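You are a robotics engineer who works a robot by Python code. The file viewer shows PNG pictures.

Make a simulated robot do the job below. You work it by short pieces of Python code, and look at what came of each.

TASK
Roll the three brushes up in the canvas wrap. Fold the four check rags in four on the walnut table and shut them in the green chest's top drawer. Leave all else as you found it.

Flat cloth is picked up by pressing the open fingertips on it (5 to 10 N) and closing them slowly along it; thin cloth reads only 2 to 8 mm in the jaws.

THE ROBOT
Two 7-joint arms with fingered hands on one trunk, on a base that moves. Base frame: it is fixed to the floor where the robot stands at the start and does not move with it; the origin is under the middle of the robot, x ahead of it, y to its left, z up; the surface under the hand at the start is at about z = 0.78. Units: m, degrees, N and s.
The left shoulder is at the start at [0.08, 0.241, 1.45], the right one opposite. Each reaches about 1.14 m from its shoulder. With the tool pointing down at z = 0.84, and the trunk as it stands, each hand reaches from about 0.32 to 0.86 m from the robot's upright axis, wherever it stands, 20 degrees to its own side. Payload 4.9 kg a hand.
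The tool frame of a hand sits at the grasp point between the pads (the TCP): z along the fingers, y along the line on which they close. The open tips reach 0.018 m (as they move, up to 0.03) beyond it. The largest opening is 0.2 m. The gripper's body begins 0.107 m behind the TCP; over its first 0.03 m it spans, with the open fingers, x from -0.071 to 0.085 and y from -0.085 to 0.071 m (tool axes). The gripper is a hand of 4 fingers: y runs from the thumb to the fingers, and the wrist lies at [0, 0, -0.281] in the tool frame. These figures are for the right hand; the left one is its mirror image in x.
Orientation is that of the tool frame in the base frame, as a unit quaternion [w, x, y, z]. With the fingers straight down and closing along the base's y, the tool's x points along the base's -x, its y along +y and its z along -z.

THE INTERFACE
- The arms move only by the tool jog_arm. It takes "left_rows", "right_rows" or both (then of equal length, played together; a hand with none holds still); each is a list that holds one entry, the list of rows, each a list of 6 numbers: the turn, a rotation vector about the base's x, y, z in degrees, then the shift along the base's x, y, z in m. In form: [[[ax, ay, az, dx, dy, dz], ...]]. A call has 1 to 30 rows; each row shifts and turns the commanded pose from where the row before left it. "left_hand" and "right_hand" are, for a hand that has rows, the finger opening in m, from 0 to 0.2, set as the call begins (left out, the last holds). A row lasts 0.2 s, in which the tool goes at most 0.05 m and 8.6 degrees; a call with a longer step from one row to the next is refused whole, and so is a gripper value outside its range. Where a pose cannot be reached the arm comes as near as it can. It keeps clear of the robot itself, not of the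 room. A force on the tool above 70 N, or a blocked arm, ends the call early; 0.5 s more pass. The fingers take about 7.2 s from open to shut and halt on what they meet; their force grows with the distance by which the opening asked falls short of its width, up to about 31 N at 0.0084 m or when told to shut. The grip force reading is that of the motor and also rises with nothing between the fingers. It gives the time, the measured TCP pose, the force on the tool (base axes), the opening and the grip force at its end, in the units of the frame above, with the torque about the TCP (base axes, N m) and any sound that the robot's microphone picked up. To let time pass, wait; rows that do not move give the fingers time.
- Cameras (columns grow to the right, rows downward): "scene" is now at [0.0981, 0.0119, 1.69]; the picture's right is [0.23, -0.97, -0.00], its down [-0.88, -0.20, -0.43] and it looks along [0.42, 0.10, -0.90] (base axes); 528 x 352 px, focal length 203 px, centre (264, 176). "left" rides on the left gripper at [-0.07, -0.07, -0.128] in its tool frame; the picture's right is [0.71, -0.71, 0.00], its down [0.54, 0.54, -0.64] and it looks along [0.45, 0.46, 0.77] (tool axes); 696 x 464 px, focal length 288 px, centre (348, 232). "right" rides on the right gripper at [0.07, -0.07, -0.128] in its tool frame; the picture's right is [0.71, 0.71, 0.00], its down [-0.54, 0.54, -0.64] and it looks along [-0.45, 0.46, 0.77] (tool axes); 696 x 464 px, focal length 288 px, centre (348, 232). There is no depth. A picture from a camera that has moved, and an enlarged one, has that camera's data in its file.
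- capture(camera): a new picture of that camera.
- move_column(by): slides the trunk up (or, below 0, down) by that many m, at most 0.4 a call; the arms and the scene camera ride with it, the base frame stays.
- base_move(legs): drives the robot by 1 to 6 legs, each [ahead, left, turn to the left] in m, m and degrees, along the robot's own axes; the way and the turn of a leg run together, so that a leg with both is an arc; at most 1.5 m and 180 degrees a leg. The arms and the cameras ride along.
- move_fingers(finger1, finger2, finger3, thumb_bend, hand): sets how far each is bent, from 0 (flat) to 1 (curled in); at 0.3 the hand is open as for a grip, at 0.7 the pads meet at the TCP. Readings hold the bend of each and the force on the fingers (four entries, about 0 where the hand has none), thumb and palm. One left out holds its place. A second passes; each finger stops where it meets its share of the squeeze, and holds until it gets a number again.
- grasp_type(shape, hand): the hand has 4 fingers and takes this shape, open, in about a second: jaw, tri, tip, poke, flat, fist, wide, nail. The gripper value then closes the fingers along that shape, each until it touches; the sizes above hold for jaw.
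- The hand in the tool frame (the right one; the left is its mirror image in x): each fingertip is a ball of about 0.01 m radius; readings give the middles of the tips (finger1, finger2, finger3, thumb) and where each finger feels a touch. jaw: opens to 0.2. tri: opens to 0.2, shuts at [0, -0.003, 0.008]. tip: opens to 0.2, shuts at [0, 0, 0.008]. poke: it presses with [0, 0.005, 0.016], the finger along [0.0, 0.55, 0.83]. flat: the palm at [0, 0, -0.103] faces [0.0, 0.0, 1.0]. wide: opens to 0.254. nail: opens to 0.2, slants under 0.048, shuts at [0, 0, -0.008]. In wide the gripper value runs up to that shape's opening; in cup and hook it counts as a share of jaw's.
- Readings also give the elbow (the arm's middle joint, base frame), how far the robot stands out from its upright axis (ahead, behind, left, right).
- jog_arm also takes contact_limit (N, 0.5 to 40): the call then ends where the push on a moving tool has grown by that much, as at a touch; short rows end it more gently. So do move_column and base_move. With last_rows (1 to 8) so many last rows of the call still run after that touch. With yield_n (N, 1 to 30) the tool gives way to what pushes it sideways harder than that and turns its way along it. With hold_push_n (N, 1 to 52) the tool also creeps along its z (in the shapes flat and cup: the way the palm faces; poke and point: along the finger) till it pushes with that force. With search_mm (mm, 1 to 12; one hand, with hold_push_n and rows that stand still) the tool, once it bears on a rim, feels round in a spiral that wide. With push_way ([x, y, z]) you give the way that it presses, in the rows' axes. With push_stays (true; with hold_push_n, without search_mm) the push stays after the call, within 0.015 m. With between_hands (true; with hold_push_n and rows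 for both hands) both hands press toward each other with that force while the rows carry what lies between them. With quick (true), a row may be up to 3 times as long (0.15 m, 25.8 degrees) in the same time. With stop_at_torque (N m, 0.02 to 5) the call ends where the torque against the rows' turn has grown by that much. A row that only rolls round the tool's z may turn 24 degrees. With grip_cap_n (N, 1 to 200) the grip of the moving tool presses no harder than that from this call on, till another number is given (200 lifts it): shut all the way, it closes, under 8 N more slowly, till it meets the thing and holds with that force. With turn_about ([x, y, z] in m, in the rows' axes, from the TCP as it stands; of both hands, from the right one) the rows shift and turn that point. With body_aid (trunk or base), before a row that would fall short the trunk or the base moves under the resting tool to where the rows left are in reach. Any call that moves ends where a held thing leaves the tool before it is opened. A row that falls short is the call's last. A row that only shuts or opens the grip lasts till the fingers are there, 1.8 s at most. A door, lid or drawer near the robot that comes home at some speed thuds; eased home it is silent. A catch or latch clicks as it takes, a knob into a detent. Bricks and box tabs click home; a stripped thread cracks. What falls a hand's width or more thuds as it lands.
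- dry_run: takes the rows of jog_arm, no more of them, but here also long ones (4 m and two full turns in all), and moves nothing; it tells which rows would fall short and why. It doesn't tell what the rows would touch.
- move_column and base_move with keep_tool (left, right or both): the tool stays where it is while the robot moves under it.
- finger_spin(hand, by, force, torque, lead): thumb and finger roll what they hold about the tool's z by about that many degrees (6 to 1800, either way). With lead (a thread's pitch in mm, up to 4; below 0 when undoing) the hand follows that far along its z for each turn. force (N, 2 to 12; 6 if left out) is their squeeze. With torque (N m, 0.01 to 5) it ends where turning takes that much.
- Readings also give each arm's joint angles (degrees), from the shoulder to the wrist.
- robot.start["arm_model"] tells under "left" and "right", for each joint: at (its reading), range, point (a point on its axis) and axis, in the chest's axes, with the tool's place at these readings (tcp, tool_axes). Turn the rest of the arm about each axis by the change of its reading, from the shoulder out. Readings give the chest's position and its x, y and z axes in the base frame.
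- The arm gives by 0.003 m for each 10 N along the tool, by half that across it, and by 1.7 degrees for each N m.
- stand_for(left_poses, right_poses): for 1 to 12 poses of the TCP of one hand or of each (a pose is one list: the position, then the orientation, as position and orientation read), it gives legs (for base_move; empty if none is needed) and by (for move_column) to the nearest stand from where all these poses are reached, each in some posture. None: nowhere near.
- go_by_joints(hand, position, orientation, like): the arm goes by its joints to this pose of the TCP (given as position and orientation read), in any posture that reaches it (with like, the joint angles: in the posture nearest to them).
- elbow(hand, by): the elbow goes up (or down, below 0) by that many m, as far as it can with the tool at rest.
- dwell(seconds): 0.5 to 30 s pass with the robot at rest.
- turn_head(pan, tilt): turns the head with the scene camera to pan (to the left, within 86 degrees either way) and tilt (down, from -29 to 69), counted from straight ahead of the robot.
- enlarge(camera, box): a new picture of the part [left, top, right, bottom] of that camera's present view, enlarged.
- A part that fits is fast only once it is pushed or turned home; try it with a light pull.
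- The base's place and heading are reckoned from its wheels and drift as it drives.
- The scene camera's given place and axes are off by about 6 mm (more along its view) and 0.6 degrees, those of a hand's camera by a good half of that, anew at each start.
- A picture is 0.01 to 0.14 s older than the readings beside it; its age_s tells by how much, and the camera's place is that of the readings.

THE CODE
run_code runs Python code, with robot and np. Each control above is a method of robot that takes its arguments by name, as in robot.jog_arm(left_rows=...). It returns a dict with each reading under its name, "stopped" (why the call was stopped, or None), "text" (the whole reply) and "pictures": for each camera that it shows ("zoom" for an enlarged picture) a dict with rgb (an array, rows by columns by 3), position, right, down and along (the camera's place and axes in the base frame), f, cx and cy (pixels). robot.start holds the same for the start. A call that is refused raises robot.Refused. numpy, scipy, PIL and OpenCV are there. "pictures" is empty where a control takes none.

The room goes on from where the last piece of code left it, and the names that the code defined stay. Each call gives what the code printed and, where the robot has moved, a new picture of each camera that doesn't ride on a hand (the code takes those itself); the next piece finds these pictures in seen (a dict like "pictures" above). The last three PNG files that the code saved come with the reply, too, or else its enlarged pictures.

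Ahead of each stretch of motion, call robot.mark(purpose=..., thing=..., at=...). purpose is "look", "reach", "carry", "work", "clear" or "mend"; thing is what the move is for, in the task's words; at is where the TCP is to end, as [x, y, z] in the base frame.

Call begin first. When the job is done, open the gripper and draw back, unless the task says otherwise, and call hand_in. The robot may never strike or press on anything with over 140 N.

Request:
begin()

```text
The code runs in /workdir/runs/start0.
clock: 0.0
left_position: [0.5287, 0.2554, 0.8607]
left_orientation: [-0.001, -0.001, 1.0, 0.001]
left_contact_force: [0.0, 0.0, 0.0]
left_wrist_torque: [0.0, 0.0, 0.0]
left_finger_gap: 0.1999
left_finger_force: 0.1
left_shape: jaw
left_bend: [0.3, 0.3, 0.3, 0.3]
left_finger forces: [0.1, 0.0, 0.1, 0.0, 0.1, 0.1]
left_fingertips: [[-0.1098, -0.0003, 0.0079], [0.0005, 0.11, 0.0075], [0.1101, -0.0002, 0.0073], [-0.0004, -0.1096, 0.0079]]
left_joint angles: [-69.8, 42.8, 104.1, 113.6, -41.7, -98.0, 43.7]
left_elbow: [0.22, -0.023, 1.115]
right_position: [0.5309, -0.252, 0.8603]
right_orientation: [0.0, 0.0, 1.0, 0.0]
right_contact_force: [0.0, 0.0, 0.0]
right_wrist_torque: [0.0, 0.0, 0.0]
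right_finger_gap: 0.1999
right_finger_force: 0.1
right_shape: jaw
right_bend: [0.3, 0.3, 0.3, 0.3]
right_finger forces: [0.0, 0.0, 0.0, 0.1, 0.0, 0.0]
right_fingertips: [[0.1092, 0.0, 0.0085], [-0.0001, 0.1095, 0.0073], [-0.1097, -0.0005, 0.0081], [-0.0003, -0.1098, 0.0075]]
right_joint angles: [72.4, 43.6, -104.1, 113.4, 42.3, -97.6, -46.3]
right_elbow: [0.209, -0.516, 1.119]
trunk travel left (down, up): [-0.468, 0.372]
robot x, y, heading: [0.0017, 0.0018, 0.0]
stands out: [0.65, 0.3, 0.38, 0.61]
chest position: [0.0048, -0.0023, 1.4496]
chest axes: [[1.0, 0.0, -0.0033], [0.0, 1.0, 0.0016], [0.0033, -0.0016, 1.0]]
head pan, tilt: [13.1, 64.2]
at 0 s; pictures: scene
```

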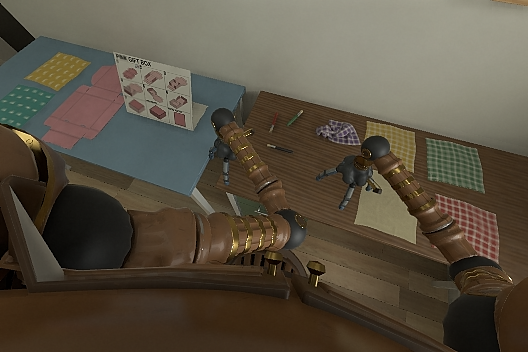

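```python
import numpy as np, json
from PIL import Image
print(robot.start.keys())
print({k:v for k,v in robot.start['pictures']['scene'].items() if k!='rgb'})
print(robot.start['arm_model'])
r=robot.enlarge(camera='scene', box=[230,80,510,270])
print(r['text'])
print({k:(v if k!='rgb' else v.shape) for k,v in r['pictures']['zoom'].items()})
```

```text
dict_keys(['stopped', 'text', 'clock', 'left_position', 'left_orientation', 'left_contact_force', 'left_wrist_torque', 'left_finger_gap', 'left_finger_force', 'left_shape', 'left_bend', 'left_finger forces', 'left_fingertips', 'left_joint angles', 'left_elbow', 'right_position', 'right_orientation', 'right_contact_force', 'right_wrist_torque', 'right_finger_gap', 'right_finger_force', 'right_shape', 'right_bend', 'right_finger forces', 'right_fingertips', 'right_joint angles', 'right_elbow', 'trunk travel left (down, up)', 'robot x, y, heading', 'stands out', 'chest position', 'chest axes', 'head pan, tilt', 'pictures', 'arm_model'])
{'position': array([0.0981, 0.0119, 1.69  ]), 'right': array([ 0.2265, -0.974 , -0.0023]), 'down': array([-0.8786, -0.2033, -0.4321]), 'along': array([ 0.4204,  0.0999, -0.9018]), 'f': 202.8, 'cx': 264.0, 'cy': 176.0, 'age_s': 0.043}
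{'left': {'at': [-69.76, 42.81, 104.09, 113.59, -41.69, -98.04, 43.74], 'range': [[-107.0, 107.0], [-66.0, 124.0], [-147.0, 147.0], [2.0, 147.0], [-164.0, 164.0], [-115.0, 115.0], [-172.0, 172.0]], 'point': [[0.0748, 0.2434, 0.1103], [0.0752, 0.2432, 0.0], [0.1071, 0.1575, -0.0982], [0.2166, -0.0216, -0.334], [0.3298, 0.0571, -0.3456], [0.5215, 0.2583, -0.3054], [0.5219, 0.2582, -0.3754]], 'axis': [[-0.0033, 0.0016, 1.0], [-0.9382, -0.346, -0.0026], [-0.2376, 0.6387, 0.7318], [0.4724, -0.5823, 0.6616], [-0.6827, -0.7165, -0.1432], [0.7235, -0.6903, 0.0045], [-0.0056, 0.0006, 1.0]], 'slides': [False, False, False, False, False, False, False], 'tcp': [0.5231, 0.2581, -0.5861], 'tool_axes': [[-1.0, -0.0016, -0.0056], [-0.0016, 1.0, -0.0006], [0.0056, -0.0006, -1.0]]}, 'right': {'at': [72.4, 43.56, -104.12, 113.37, 42.26, -97.58, -46.32], 'range': [[-107.0, 107.0], [-66.0, 124.0], [-147.0, 147.0], [2.0, 147.0], [-164.0, 164.0], [-115.0, 115.0], [-172.0, 172.0]], 'point': [[0.0748, -0.2385, 0.1111], [0.0752, -0.2387, 0.0008], [0.1035, -0.3269, -0.0962], [0.2055, -0.5138, -0.3294], [0.3225, -0.4408, -0.3418], [0.5236, -0.2486, -0.3041], [0.524, -0.2488, -0.3741]], 'axis': [[0.0033, -0.0016, -1.0], [-0.9532, -0.3024, -0.0027], [0.2108, -0.658, -0.7229], [0.4429, -0.595, 0.6707], [0.7163, 0.6847, 0.1344], [0.6904, -0.7234, 0.0058], [0.0059, -0.0024, -1.0]], 'slides': [False, False, False, False, False, False, False], 'tcp': [0.5252, -0.2493, -0.5848], 'tool_axes': [[-1.0, 0.0003, -0.0059], [0.0003, 1.0, -0.0024], [0.0059, -0.0024, -1.0]]}}
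1.85 times; it has an f, cx and cy of its own
{'position': array([0.0981, 0.0119, 1.69  ]), 'right': array([ 0.2265, -0.974 , -0.0023]), 'down': array([-0.8786, -0.2033, -0.4321]), 'along': array([ 0.4204,  0.0999, -0.9018]), 'f': 375.8, 'cx': 67.6, 'cy': 177.9, 'age_s': 0.043, 'rgb': (352, 528, 3)}
at 0 s; pictures: 002_zoom.png
```

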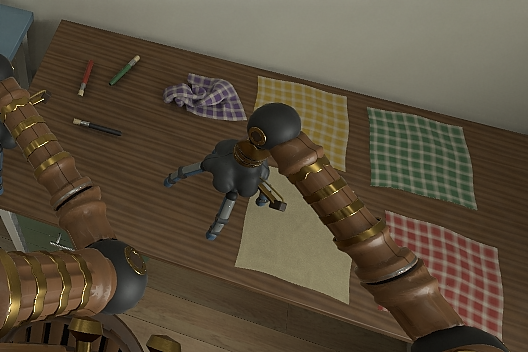

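```python
import cv2
def save(p,name,scale=2):
    im=Image.fromarray(p['rgb'].astype(np.uint8))
    im=im.resize((int(im.width*scale),int(im.height*scale)),Image.LANCZOS); im.save(name)
def ray(p,u,v):
    d=np.array(p['along'])+(u-p['cx'])/p['f']*np.array(p['right'])+(v-p['cy'])/p['f']*np.array(p['down'])
    return d/np.linalg.norm(d)
def onz(p,u,v,z):
    d=ray(p,u,v); o=np.array(p['position']); t=(z-o[2])/d[2]; return o+t*d
def proj(p,X):
    d=np.array(X)-np.array(p['position']); zc=d@np.array(p['along'])
    return np.array([p['cx']+p['f']*(d@np.array(p['right']))/zc, p['cy']+p['f']*(d@np.array(p['down']))/zc])
robot.mark(purpose='look',thing='green chest',at=[0.53,0.25,0.86])
r=robot.turn_head(pan=-30,tilt=50); print(r['text'][-300:])
A=robot.capture(camera='scene')['pictures']['scene']; save(A,'a.png')
r=robot.turn_head(pan=-80,tilt=30)
B=robot.capture(camera='scene')['pictures']['scene']; save(B,'b.png')
r=robot.turn_head(pan=70,tilt=30)
C=robot.capture(camera='scene')['pictures']['scene']; save(C,'c.png')
```

```text
w: [0.209, -0.516, 1.119]
trunk travel left (down, up): [-0.468, 0.372]
robot x, y, heading: [0.0017, 0.0018, 0.0]
stands out: [0.65, 0.3, 0.38, 0.61]
chest position: [0.0048, -0.0023, 1.4496]
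chest axes: [[1.0, 0.0, -0.0033], [0.0, 1.0, 0.0016], [0.0033, -0.0016, 1.0]]
head pan, tilt: [-29.9, 50.0]
at 6 s; pictures: scene, a.png, b.png, c.png
```

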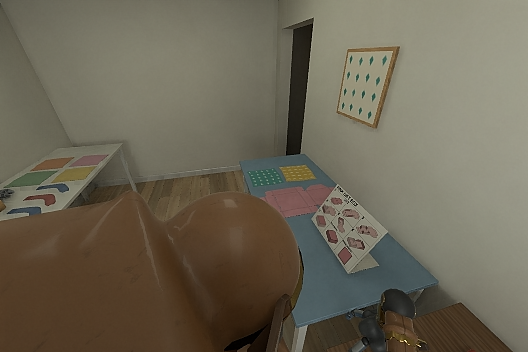

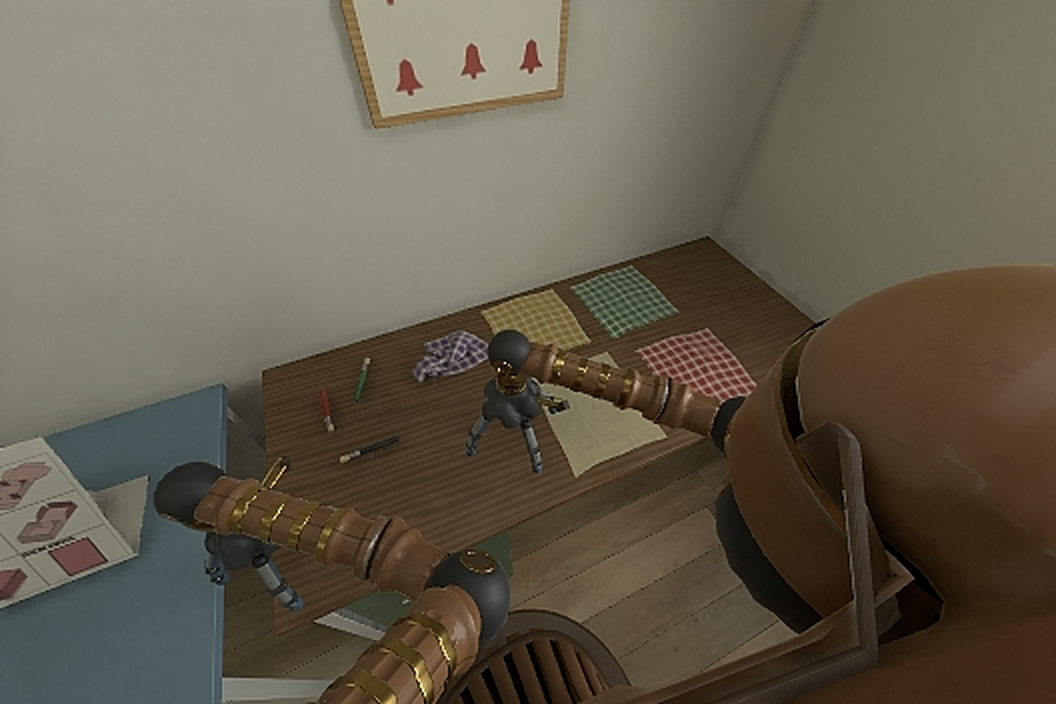

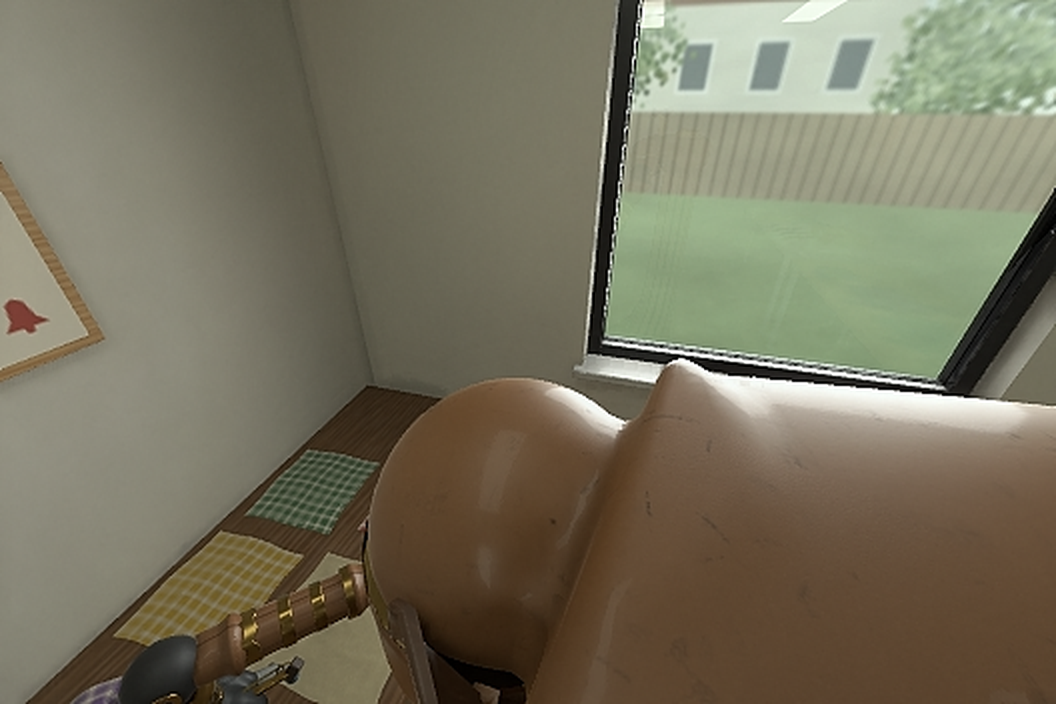

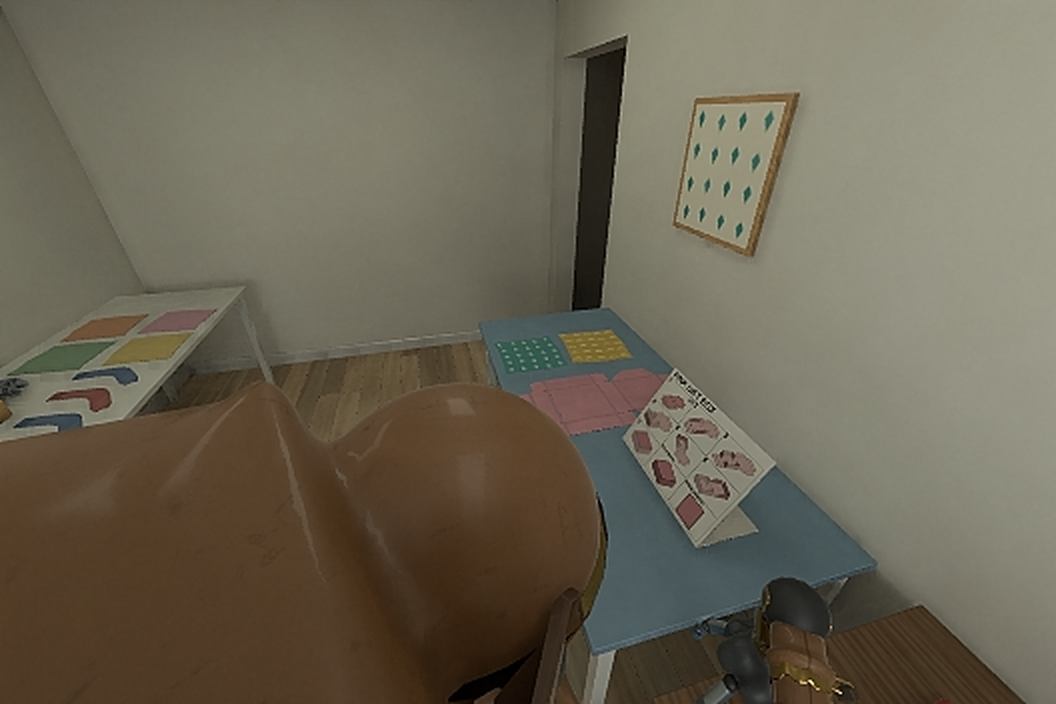

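```python
r=robot.turn_head(pan=-15,tilt=62)
D=robot.capture(camera='scene')['pictures']['scene']; save(D,'a.png')
L0=robot.capture(camera='left')['pictures']['left']; save(L0,'b.png',1.5)
R0=robot.capture(camera='right')['pictures']['right']; save(R0,'c.png',1.5)
for p in (D,L0,R0): print({k:v for k,v in p.items() if k!='rgb'})
```

```text
{'position': array([ 0.1004, -0.0199,  1.6926]), 'right': array([-2.576e-01, -9.662e-01, -7.000e-04]), 'down': array([-0.8546,  0.2282, -0.4665]), 'along': array([ 0.4509, -0.1196, -0.8845]), 'f': 202.8, 'cx': 264.0, 'cy': 176.0, 'age_s': 0.04}
{'position': array([0.599 , 0.1861, 0.9875]), 'right': array([-0.7062, -0.708 , -0.0009]), 'down': array([-0.5409,  0.5388,  0.6459]), 'along': array([-0.4567,  0.4566, -0.7634]), 'f': 288.1, 'cx': 348.0, 'cy': 232.0, 'age_s': 0.038}
{'position': array([ 0.4609, -0.322 ,  0.9882]), 'right': array([-0.7066,  0.7076,  0.0026]), 'down': array([0.5433, 0.5401, 0.6428]), 'along': array([ 0.4534,  0.4555, -0.7661]), 'f': 288.1, 'cx': 348.0, 'cy': 232.0, 'age_s': 0.031}
at 8 s; pictures: scene, a.png, b.png, c.png
```

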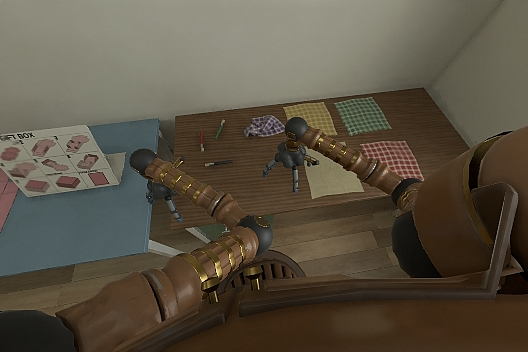

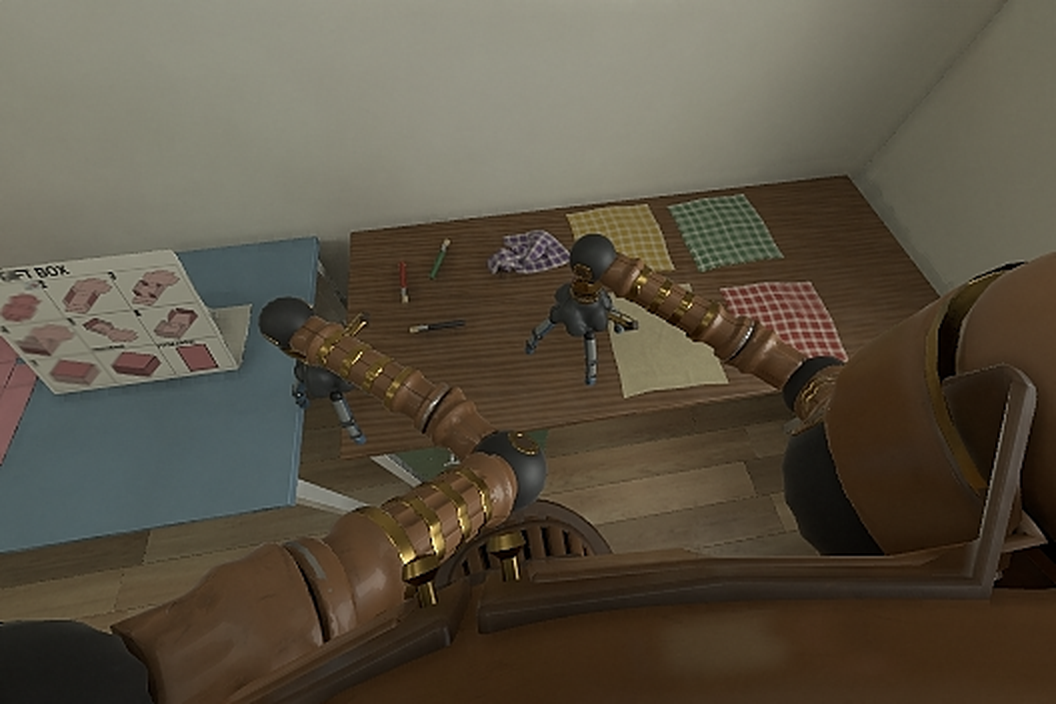

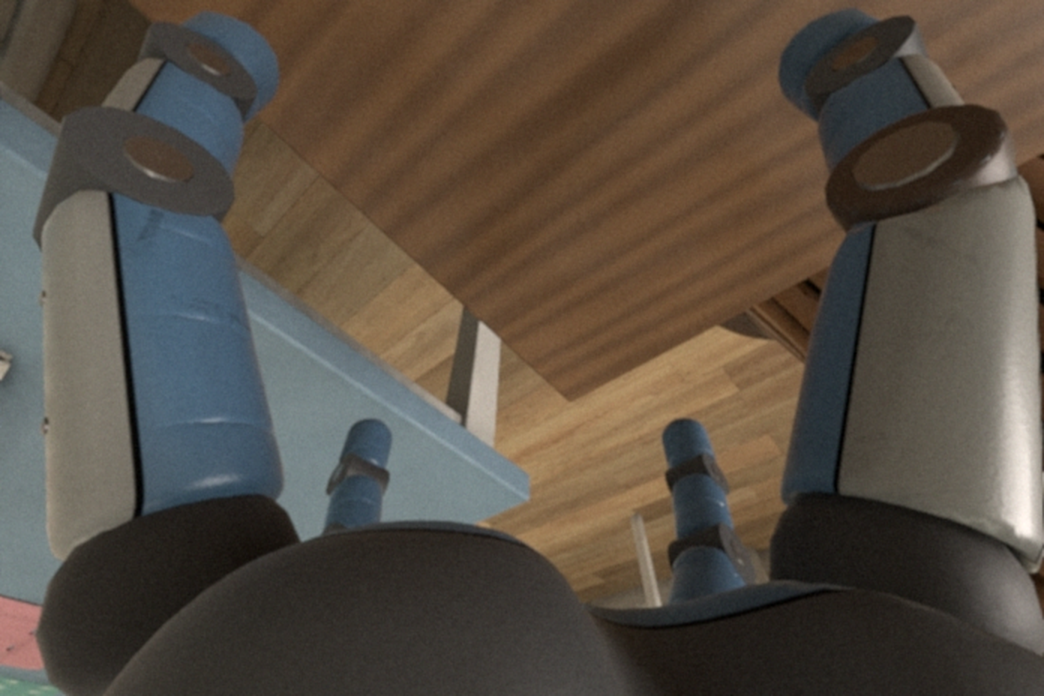

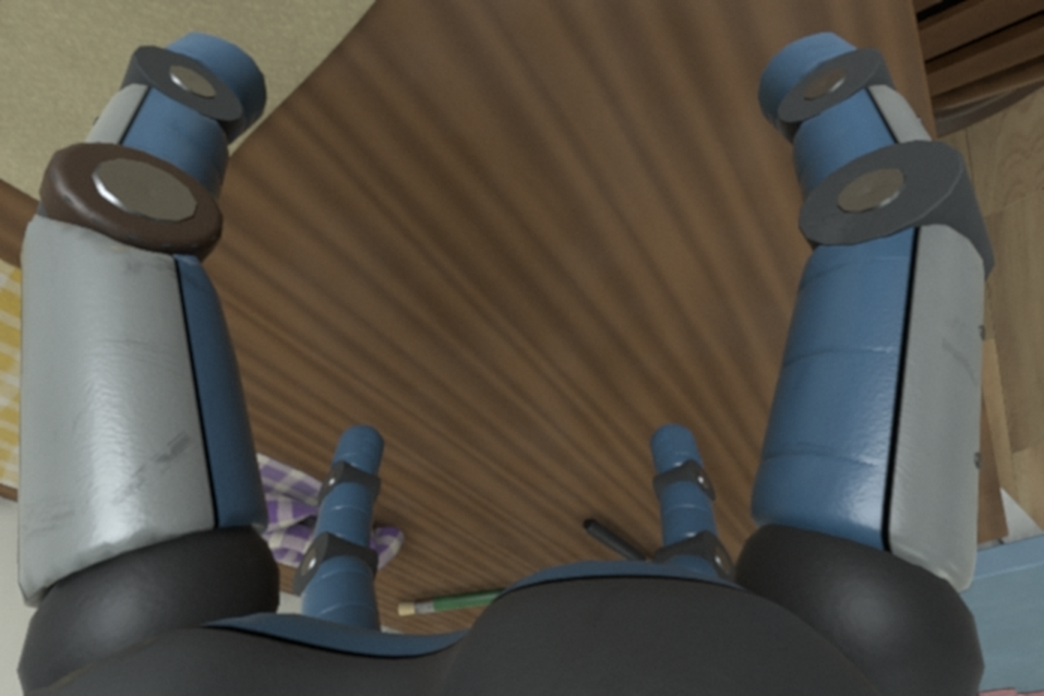

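```python
from PIL import ImageDraw
ZT=0.78
def ortho(ps,x0,x1,y0,y1,res=0.001,z=None,grid=0.05,name=None,marks=None):
    # image: up = +x, left=+y
    if z is None: z=ZT
    if isinstance(ps,dict): ps=[ps]
    H=int(round((x1-x0)/res)); W=int(round((y1-y0)/res))
    xs=x1-(np.arange(H)+0.5)*res; ys=y1-(np.arange(W)+0.5)*res
    X,Y=np.meshgrid(xs,ys,indexing='ij')
    out=np.zeros((H,W,3),np.uint8)
    for p in ps:
        d=np.stack([X,Y,np.full_like(X,z)],-1)-np.array(p['position'])
        zc=d@np.array(p['along']); zc=np.where(zc>1e-3,zc,1e-3)
        u=p['cx']+p['f']*(d@np.array(p['right']))/zc-0.5; v=p['cy']+p['f']*(d@np.array(p['down']))/zc-0.5
        h,w=p['rgb'].shape[:2]
        m=(u>=0)&(u<=w-1)&(v>=0)&(v<=h-1)
        im=cv2.remap(p['rgb'].astype(np.uint8),u.astype(np.float32),v.astype(np.float32),cv2.INTER_CUBIC)
        out[m]=im[m]
    raw=out.copy()
    im=Image.fromarray(out); dr=ImageDraw.Draw(im,'RGBA')
    if grid:
        for gx in np.arange(np.ceil(x0/grid-1e-6)*grid,x1,grid):
            r_=(x1-gx)/res; dr.line([(0,r_),(W,r_)],fill=(255,255,255,60)); dr.text((2,r_-11),f'{gx:.2f}',fill=(255,255,0,255))
        for gy in np.arange(np.ceil(y0/grid-1e-6)*grid,y1,grid):
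            c=(y1-gy)/res; dr.line([(c,0),(c,H)],fill=(255,255,255,60)); dr.text((c+2,2),f'{gy:.2f}',fill=(0,255,255,255))
    for m_ in (marks or []):
        c=(y1-m_[1])/res; r_=(x1-m_[0])/res; dr.ellipse([c-3,r_-3,c+3,r_+3],outline=(255,0,255,255))
    if name: im.save(name)
    return raw
def zoom(box,cam='scene'):
    return robot.enlarge(camera=cam,box=[int(b) for b in box])['pictures']['zoom']
def zoom_at(P,x0,x1,y0,y1,z=None,cam='scene'):
    if z is None: z=ZT
    uv=np.array([proj(P,[x,y,z]) for x in (x0,x1) for y in (y0,y1)])
    h,w=P['rgb'].shape[:2]
    return zoom([max(0,uv[:,0].min()),max(0,uv[:,1].min()),min(w,uv[:,0].max()+1),min(h,uv[:,1].max()+1)],cam)
def scan(x0,x1,y0,y1,step=0.3):
    P=robot.capture(camera='scene')['pictures']['scene']
    ps=[P]
    nx=int(np.ceil((x1-x0)/step)); ny=int(np.ceil((y1-y0)/step))
    xs=np.linspace(x0,x1,nx+1); ys=np.linspace(y0,y1,ny+1)
    for i in range(nx):
        for j in range(ny):
            try: ps.append(zoom_at(P,xs[i],xs[i+1],ys[j],ys[j+1]))
            except Exception as e: print('z',e)
    return ps
ps=scan(0.25,1.05,-1.4,0.35,0.3)
_=ortho(ps,0.25,1.05,-1.4,0.35,res=0.0012,grid=0.1,name='a.png')
_=ortho(ps,0.45,1.0,-0.45,0.25,res=0.0006,grid=0.05,name='b.png')
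z=zoom([170,205,290,270]); save(z,'c.png')
```

```text
at 8 s; pictures: a.png, b.png, c.png
```

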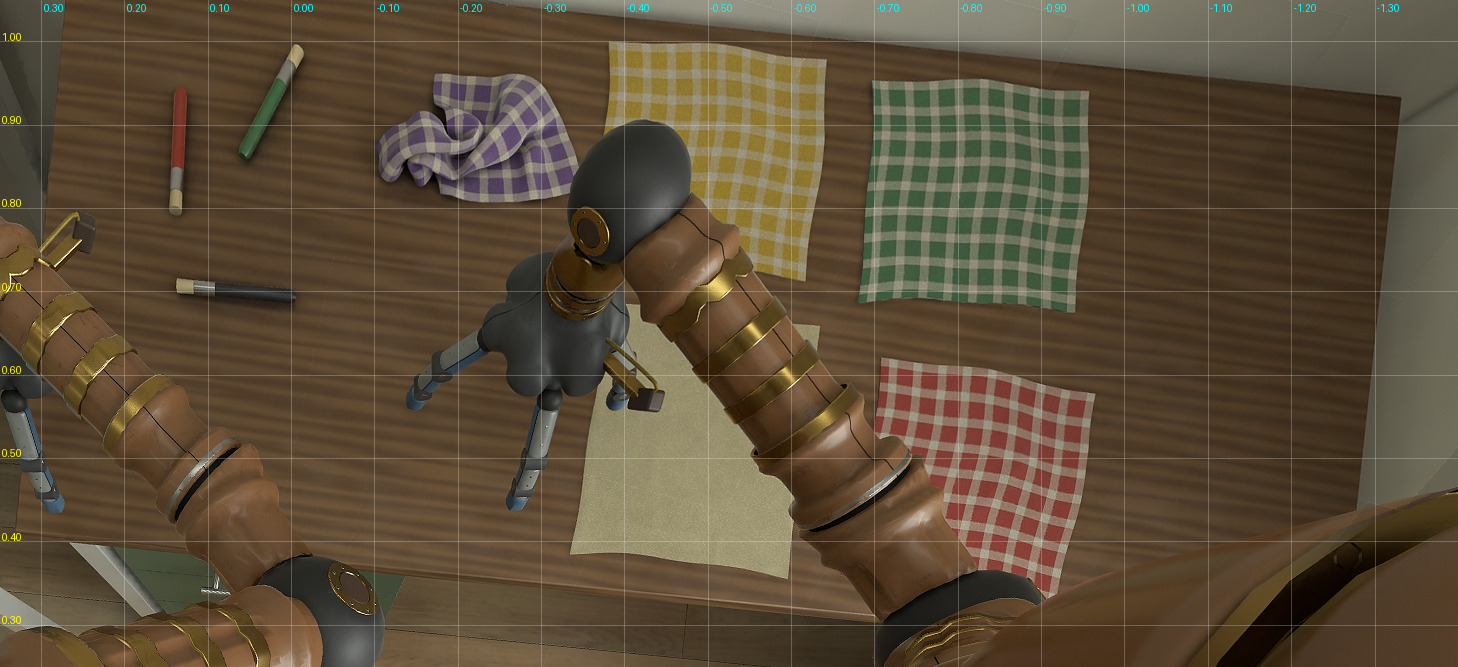

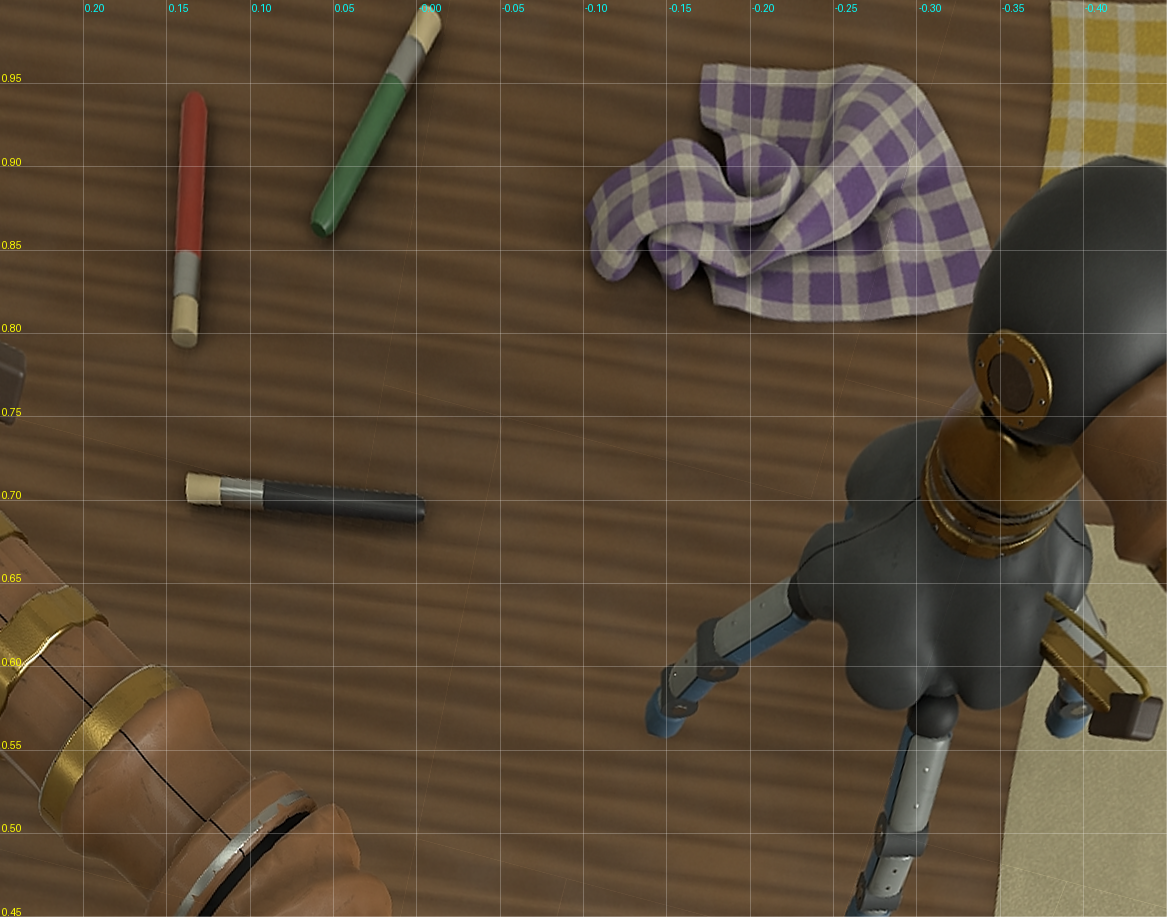

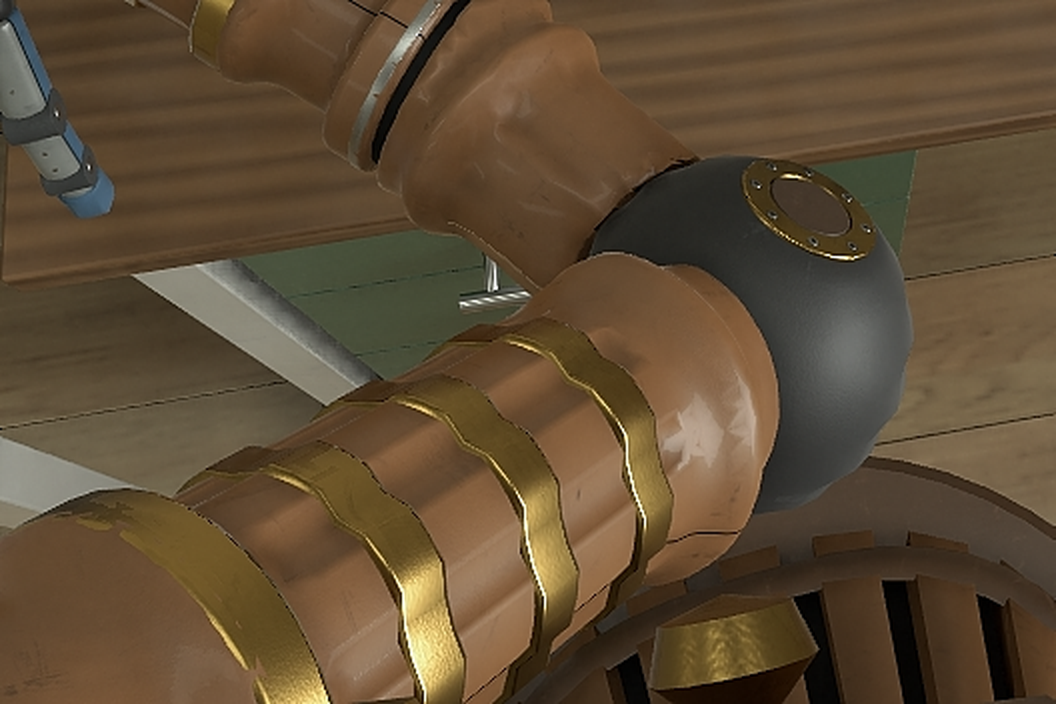

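```python
import time
from scipy.spatial.transform import Rotation as Rot
def q2R(q): return Rot.from_quat([q[1],q[2],q[3],q[0]])
def R2q(R):
    x,y,z,w=R.as_quat(); return [float(w),float(x),float(y),float(z)]
def Rdown(yaw,tilt=0,tilt_dir=0):
    # yaw: closing axis (thumb->finger2) = +y turned by yaw. tilt: fingers lean toward direction tilt_dir (deg)
    R=Rot.from_euler('z',yaw,degrees=True)*q2R([0,0,1,0])
    a=np.radians(tilt_dir); ax=np.array([np.sin(a),-np.cos(a),0])
    return Rot.from_rotvec(ax*np.radians(tilt))*R
print(Rdown(0,30,0).apply([0,0,1]))
AM=robot.start['arm_model']
def fk(hand,q,chest_p=None,chest_R=None,full=False):
    m=AM[hand]; R=np.eye(3); t=np.zeros(3); pts=[]
    for i in range(7):
        ax=np.array(m['axis'][i]); ax=ax/np.linalg.norm(ax); p=np.array(m['point'][i])
        pts.append(R@p+t)
        Ri=Rot.from_rotvec(ax*np.radians(q[i]-m['at'][i])).as_matrix()
        t=t+R@(p-Ri@p); R=R@Ri
    P=R@np.array(m['tcp'])+t; Rt=R@np.array(m['tool_axes']).T
    pts=np.array(pts+[P])
    if chest_p is not None:
        pts=pts@chest_R.T+chest_p; Rt=chest_R@Rt
    return (pts,Rt) if full else (pts[-1],Rt)
S=robot.start
cp=np.array(S['chest position']); cR=np.array(S['chest axes']).T
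for h in ('left','right'):
    pts,Rt=fk(h,S[h+'_joint angles'],cp,cR,True); print(np.round(pts,3)); print(np.linalg.norm(pts[3]-pts[1]),np.linalg.norm(pts[5]-pts[3]))
_=ortho(ps,0.65,1.03,-0.06,0.2,res=0.0004,z=0.788,grid=0.05,name='a.png')
z=zoom([300,130,390,210]); save(z,'b.png')
```

```text
[ 0.5        0.        -0.8660254]
[[ 0.08   0.241  1.56 ]
 [ 0.08   0.241  1.45 ]
 [ 0.112  0.155  1.351]
 [ 0.22  -0.023  1.115]
 [ 0.333  0.055  1.103]
 [ 0.525  0.256  1.143]
 [ 0.525  0.256  1.073]
 [ 0.526  0.257  0.862]]
0.44907826980439425 0.4148810713010878
[[ 0.08  -0.241  1.56 ]
 [ 0.08  -0.241  1.45 ]
 [ 0.108 -0.329  1.353]
 [ 0.209 -0.516  1.119]
 [ 0.326 -0.443  1.106]
 [ 0.527 -0.251  1.144]
 [ 0.528 -0.251  1.074]
 [ 0.528 -0.251  0.863]]
0.44910172719487407 0.41492064215698415
at 8 s; pictures: a.png, b.png
```

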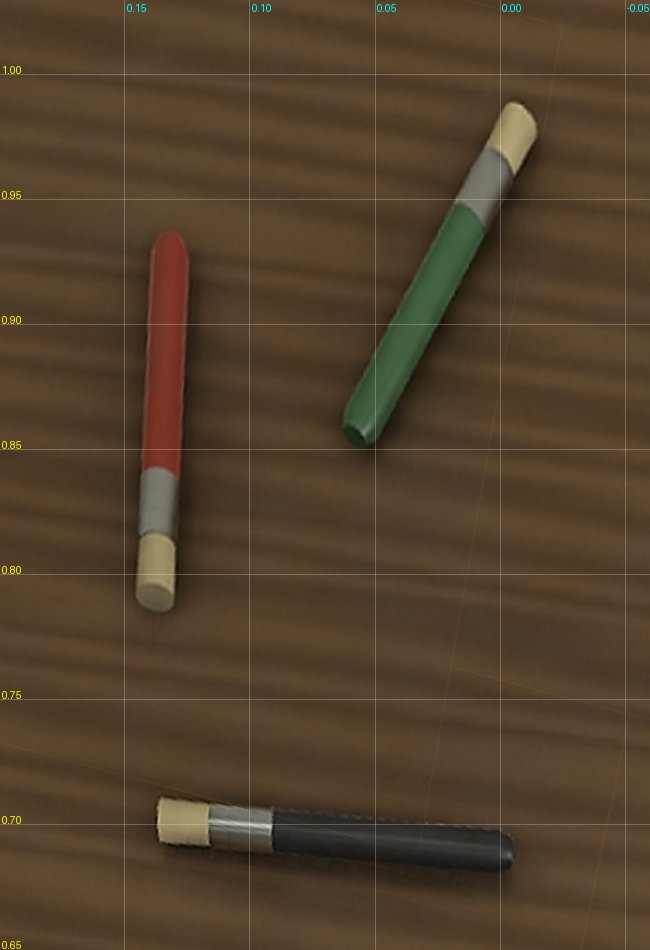

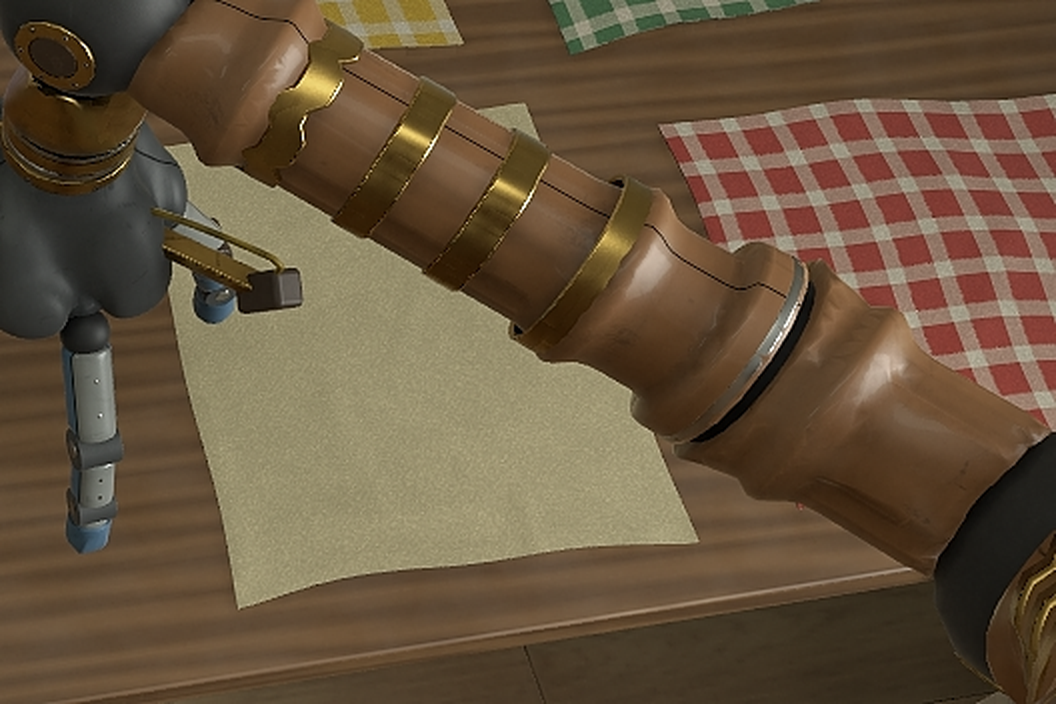

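```python
from scipy.optimize import least_squares
from scipy.spatial.transform import Slerp
ST=dict(robot.start)
def upd(r):
    for k,v in r.items():
        if k not in('pictures',): ST[k]=v
    return r
def pos(h): return np.array(ST[h+'_position'],float)
def ori(h): return q2R(ST[h+'_orientation'])
def chest(): return np.array(ST['chest position']),np.array(ST['chest axes']).T
def rep(hs=('left','right'),more=False):
    if isinstance(hs,str): hs=(hs,)
    print('t',ST['clock'],'stopped',ST['stopped'],'base',ST['robot x, y, heading'],'chest z',ST['chest position'][2])
    for h in hs:
        print(' ',h,ST[h+'_position'],'z',np.round(ori(h).apply([0,0,1]),2),'y',np.round(ori(h).apply([0,1,0]),2),'F',ST[h+'_contact_force'],'gap',ST[h+'_finger_gap'],'grip',ST[h+'_finger_force'],'ff',ST[h+'_finger forces'],'q',ST[h+'_joint angles'])
        if more: print('    tips',ST[h+'_fingertips'],'bend',ST[h+'_bend'],'T',ST[h+'_wrist_torque'],'elbow',ST[h+'_elbow'])
    ex=[k for k in ST if 'sound' in k]
    for k in ex: print(k,ST.pop(k))
def tips(h): return pos(h)+ori(h).apply(np.array(ST[h+'_fingertips']))
def ik(h,P,R,q0,cp=None,cR=None,w=0.002):
    if cp is None: cp,cR=chest()
    lo,hi=np.array(AM[h]['range']).T; Rm=R.as_matrix(); q0=np.clip(np.array(q0,float),lo+1,hi-1)
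    def f(q):
        p,Rt=fk(h,q,cp,cR)
        return np.concatenate([(p-P)*10,Rot.from_matrix(Rt@Rm.T).as_rotvec()*3,w*np.radians(q-q0)*10])
    s=least_squares(f,q0,bounds=(lo+0.5,hi-0.5))
    p,Rt=fk(h,s.x,cp,cR)
    return np.round(s.x,1),float(np.linalg.norm(p-P)),float(np.degrees(Rot.from_matrix(Rt@Rm.T).magnitude()))
def chest_at(x,y,hd,z=1.45):
    R=Rot.from_euler('z',hd,degrees=True).as_matrix(); return np.array([x,y,z])+R@np.array([0.003,-0.003,0]),R
TY=-5.8
cp1,cR1=chest_at(0.09,-0.42,TY,1.37)
qo=[60,43,-95,100,42,-90,-46]
br={'black':([0.695,0.066],-96.0),'red':([0.862,0.135],-2.4),'green':([0.920,0.026],-27.8)}
for n,(c,a) in br.items():
    for k in (45,135,-45,-135):
        R=Rdown(a+k); q,e,er=ik('left',np.array(c+[0.805]),R,qo,cp1,cR1)
        print(n,round(a+k),q,round(e,4),round(er,1),np.round(fk('left',q,cp1,cR1,True)[0][3],2))
for k in (45,135,-45,-135):
    R=Rdown(TY+90+k); q,e,er=ik('left',np.array([0.46,-0.475,0.805]),R,qo,cp1,cR1)
    print('place',round(TY+90+k),q,round(e,4),round(er,1),np.round(fk('left',q,cp1,cR1,True)[0][3],2))
```

```text
black -51 [  78.6   28.2  -62.5   97.2   26.2 -109.2   34.7] 0.0 0.0 [0.3  0.02 0.98]
black 39 [  60.1  101.9 -146.5  105.3   74.9  -33.  -171.5] 0.0182 7.8 [0.47 0.16 1.43]
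black -141 [ 86.7  45.9 -86.7  97.2  46.2 -97.5 -39. ] 0.0 0.0 [0.28 0.12 1.06]
black -231 [  85.3   61.8 -101.3   97.2   60.4  -83.8 -118.8] 0.0 0.0 [0.3  0.19 1.15]
red 43 [  52.5   97.7 -146.5   85.3   79.4  -31.2 -171.5] 0.0443 18.4 [0.52 0.12 1.4 ]
red 133 [  60.7   62.8  -83.1   56.6   63.3  -80.8 -135.1] 0.0 0.0 [0.46 0.11 1.17]
red -47 [ 57.1  53.2 -61.5  56.6  44.6 -89.6  38.5] 0.0 0.0 [0.45 0.08 1.12]
red -137 [ 59.7  58.6 -74.3  56.6  55.5 -84.8 -47.5] 0.0 0.0 [0.45 0.1  1.15]
green 17 [  45.    97.4 -146.5   88.5   63.   -28.5 -171.5] 0.0544 23.9 [0.55 0.08 1.39]
green 107 [  48.6   63.9  -82.9   51.6   65.   -79.4 -153.3] 0.0001 0.0 [0.52 0.06 1.18]
green -73 [ 46.3  56.7 -65.4  51.6  49.5 -86.3  22.3] 0.0 0.0 [0.51 0.03 1.14]
green -163 [ 48.   60.8 -75.8  51.6  58.6 -82.4 -64.9] 0.0 0.0 [0.51 0.05 1.16]
place 129 [  39.4   41.2 -109.9  123.    39.6 -102.9  -48.4] 0.0 0.0 [ 0.45 -0.06  1.02]
place 219 [  52.4   21.4 -107.9  123.    22.6 -114.5   21.5] 0.0 0.0 [ 0.33 -0.11  0.95]
place 39 [  28.1   61.8 -117.   123.    52.2  -85.6 -121.7] 0.0 0.0 [ 0.56 -0.08  1.14]
place -51 [  52.4   21.4 -108.   123.    22.5 -114.5  111.5] 0.0001 0.0 [ 0.33 -0.11  0.95]
at 8 s; pictures: none, as the robot has not moved
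```

```python
robot.mark(purpose='reach',thing='brushes',at=[0.695,0.066,0.88])
t0=time.time()
r=upd(robot.base_move(legs=[[0.119,-0.4165,-5.8]])); print(r['text'][:300]); rep()
print(time.time()-t0)
r=upd(robot.turn_head(pan=8,tilt=60))
ps=scan(0.3,1.08,-1.0,0.3,0.3)
_=ortho(ps,0.25,1.1,-1.1,0.35,res=0.0012,grid=0.1,name='a.png')
```

```text
clock: 10.8
left_position: [0.6513, -0.2156, 0.8605]
left_orientation: [-0.001, 0.05, 0.999, 0.001]
left_contact_force: [-0.4, -2.9, 0.8]
left_wrist_torque: [0.35, -0.11, 0.19]
left_finger_gap: 0.1999
left_finger_force: 0.0
left_shape: jaw
left_bend: [0.3, 0.3, 0.3, 0.3]
left_finger forces: [0.0, 0.
t 10.8 stopped None base [0.0961, -0.4212, -5.8] chest z 1.4496
  left [0.6513, -0.2156, 0.8605] z [-0.  0. -1.] y [0.1 1.  0. ] F [-0.4, -2.9, 0.8] gap 0.1999 grip 0.0 ff [0.0, 0.0, 0.0, 0.0, 0.0, 0.1] q [-69.7, 42.7, 104.1, 113.6, -41.7, -98.1, 43.7]
  right [0.6021, -0.721, 0.8612] z [-0.  0. -1.] y [ 0.1   0.99 -0.  ] F [-0.8, -1.1, -0.6] gap 0.1999 grip 0.0 ff [0.1, 0.0, 0.0, 0.0, 0.0, 0.0] q [72.4, 43.5, -104.1, 113.5, 42.3, -97.7, -46.3]
3.30481219291687
at 12 s; pictures: scene, a.png
```

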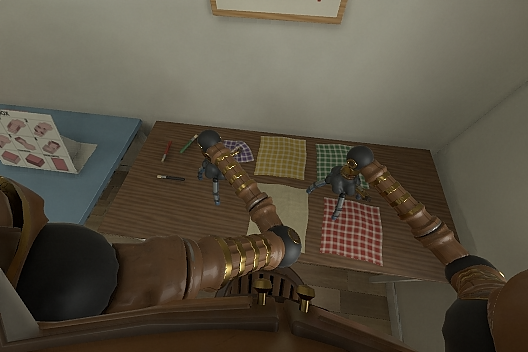

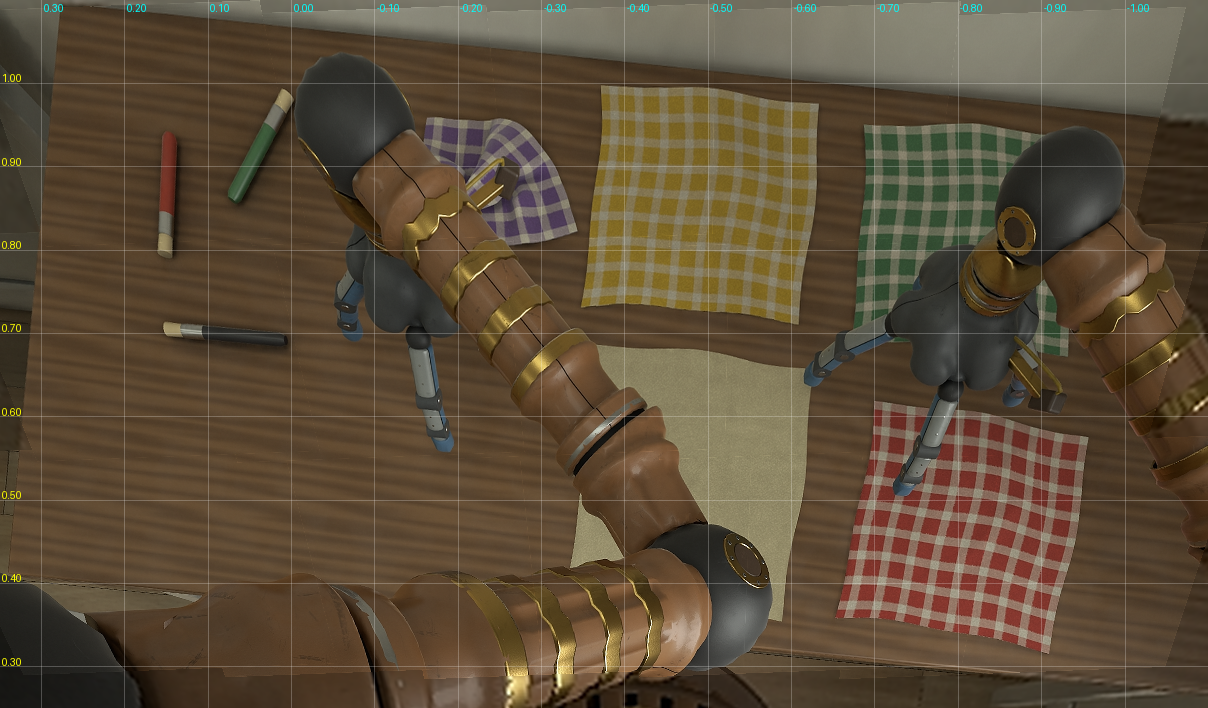

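```python
def tipsheet(name='a.png',hs=('left','right'),half=0.03,corr=None):
    P=robot.capture(camera='scene')['pictures']['scene']; tiles=[]
    for h in hs:
        T=tips(h); uv=np.array([proj(P,t) for t in T])
        c=uv.mean(0); z=zoom([c[0]-44,c[1]-29,c[0]+44,c[1]+30])
        if corr: z=corr(z)
        row=[]
        for t in T:
            u=proj(z,t); d=(t-z['position'])@z['along']; s=z['f']/d
            M=np.array([[half*s*2/280,0,u[0]-0.5-half*s],[0,half*s*2/280,u[1]-0.5-half*s]])
            im=cv2.warpAffine(z['rgb'].astype(np.uint8),M,(280,280),flags=cv2.INTER_CUBIC|cv2.WARP_INVERSE_MAP)
            im=np.clip(im*1.5,0,255).astype(np.uint8)
            cv2.circle(im,(140,140),int(0.01/half*140),(255,0,255),1); cv2.circle(im,(140,140),1,(255,0,255),-1)
            row.append(im)
        tiles.append(np.hstack(row))
    Image.fromarray(np.vstack(tiles)).save(name)
tipsheet()
print(tips('left'),tips('right'))
```

```text
[[ 0.76060691 -0.22822919  0.85235769]
 [ 0.6618729  -0.10746997  0.85342952]
 [ 0.54181735 -0.20617613  0.85344117]
 [ 0.64083986 -0.326059    0.85217241]] [[ 0.49365183 -0.71176183  0.85232922]
 [ 0.61353696 -0.61396436  0.85350731]
 [ 0.7113632  -0.73455164  0.85226885]
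 [ 0.59140236 -0.83214376  0.85289135]]
at 12 s; pictures: a.png
```

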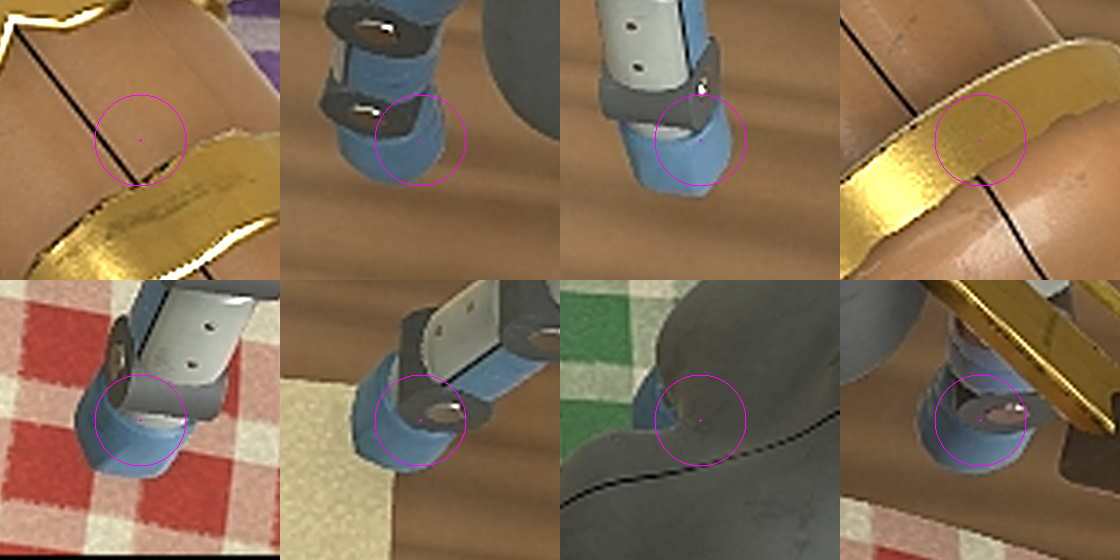

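```python
P=robot.capture(camera='scene')['pictures']['scene']
OBS=[]
def camM(p): return np.array([p['right'],p['down'],p['along']])
def add_obs(P,X,off_px,half=0.03):
    c=camM(P)@(X-P['position']); o=np.array(off_px)*half*2/280
    OBS.append((c,np.array([(c[0]+o[0])/c[2],(c[1]+o[1])/c[2]])))
TL,TR=tips('left'),tips('right')
for X,o in [(TL[1],(-30,-8)),(TL[2],(-21,3)),(TR[0],(-7,3)),(TR[1],(-16,-3)),(TR[3],(-5,-2))]: add_obs(P,X,o)
def fitcam():
    global CC
    def f(x):
        R=Rot.from_rotvec(x[:3]).as_matrix(); e=[]
        for c,o in OBS:
            d=R@(c-x[3:]); e+=list((d[:2]/d[2]-o)*d[2]/0.0012)
        return np.concatenate([e,x[:3]/np.radians(0.5),x[3:]/np.array([0.004,0.004,0.008])])
    s=least_squares(f,np.zeros(6)); CC=s.x; print(np.degrees(CC[:3]),CC[3:],np.round(s.fun[:-6],1))
fitcam()
def corr(p):
    if p.get('corr'): return p
    q=dict(p); M=camM(p); R=Rot.from_rotvec(CC[:3]).as_matrix(); M2=R@M
    q['position']=p['position']+M.T@CC[3:]; q['right'],q['down'],q['along']=M2; q['corr']=True; return q
_scan=scan
def scan(*a,**k): return [corr(p) for p in _scan(*a,**k)]
ps=scan(0.65,1.03,-0.06,0.22,0.2)
_=ortho(ps,0.65,1.03,-0.06,0.22,res=0.0004,z=0.788,grid=0.05,name='a.png')
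cp,cR=chest()
for yaw in (129,219):
    print(ik('left',np.array([0.695,0.07,0.87]),Rdown(yaw),qo))
print(ik('left',np.array([0.915,0.03,0.805]),Rdown(197),qo))
print(ik('left',np.array([0.86,0.14,0.805]),Rdown(223),qo))
print(ik('left',np.array([0.45,-0.47,0.805]),Rdown(129),qo))
```

```text
[ 0.07123818 -0.18628053  0.01593464] [ 0.00066717 -0.00022093  0.00628632] [ 0.3  0.6 -0.6 -0.6 -0.2 -0.3  0.8  0.2 -0.3  0.1]
(array([  86.6,   61.6, -103.3,   97.5,   59.9,  -82. , -118.8]), 1.3617355041101648e-05, 0.004917069059376691)
(array([ 88.7,  45. , -88.6,  97.5,  45.4, -96.3, -39.6]), 5.209629271104799e-06, 0.0006877733511434812)
(array([ 45.9,  57. , -77.2,  44.3,  57.9, -74.9, -68.3]), 4.9077925164512475e-05, 0.007919328567909169)
(array([ 57.5,  55.3, -75.9,  48.3,  55. , -76.8, -50.6]), 3.437845383265939e-05, 0.005381511760649769)
(array([  43.1,   38.8, -119.2,  116.7,   33.3,  -94.4,  -49.8]), 5.1428432981197275e-06, 0.001280198457655207)
at 12 s; pictures: a.png
```

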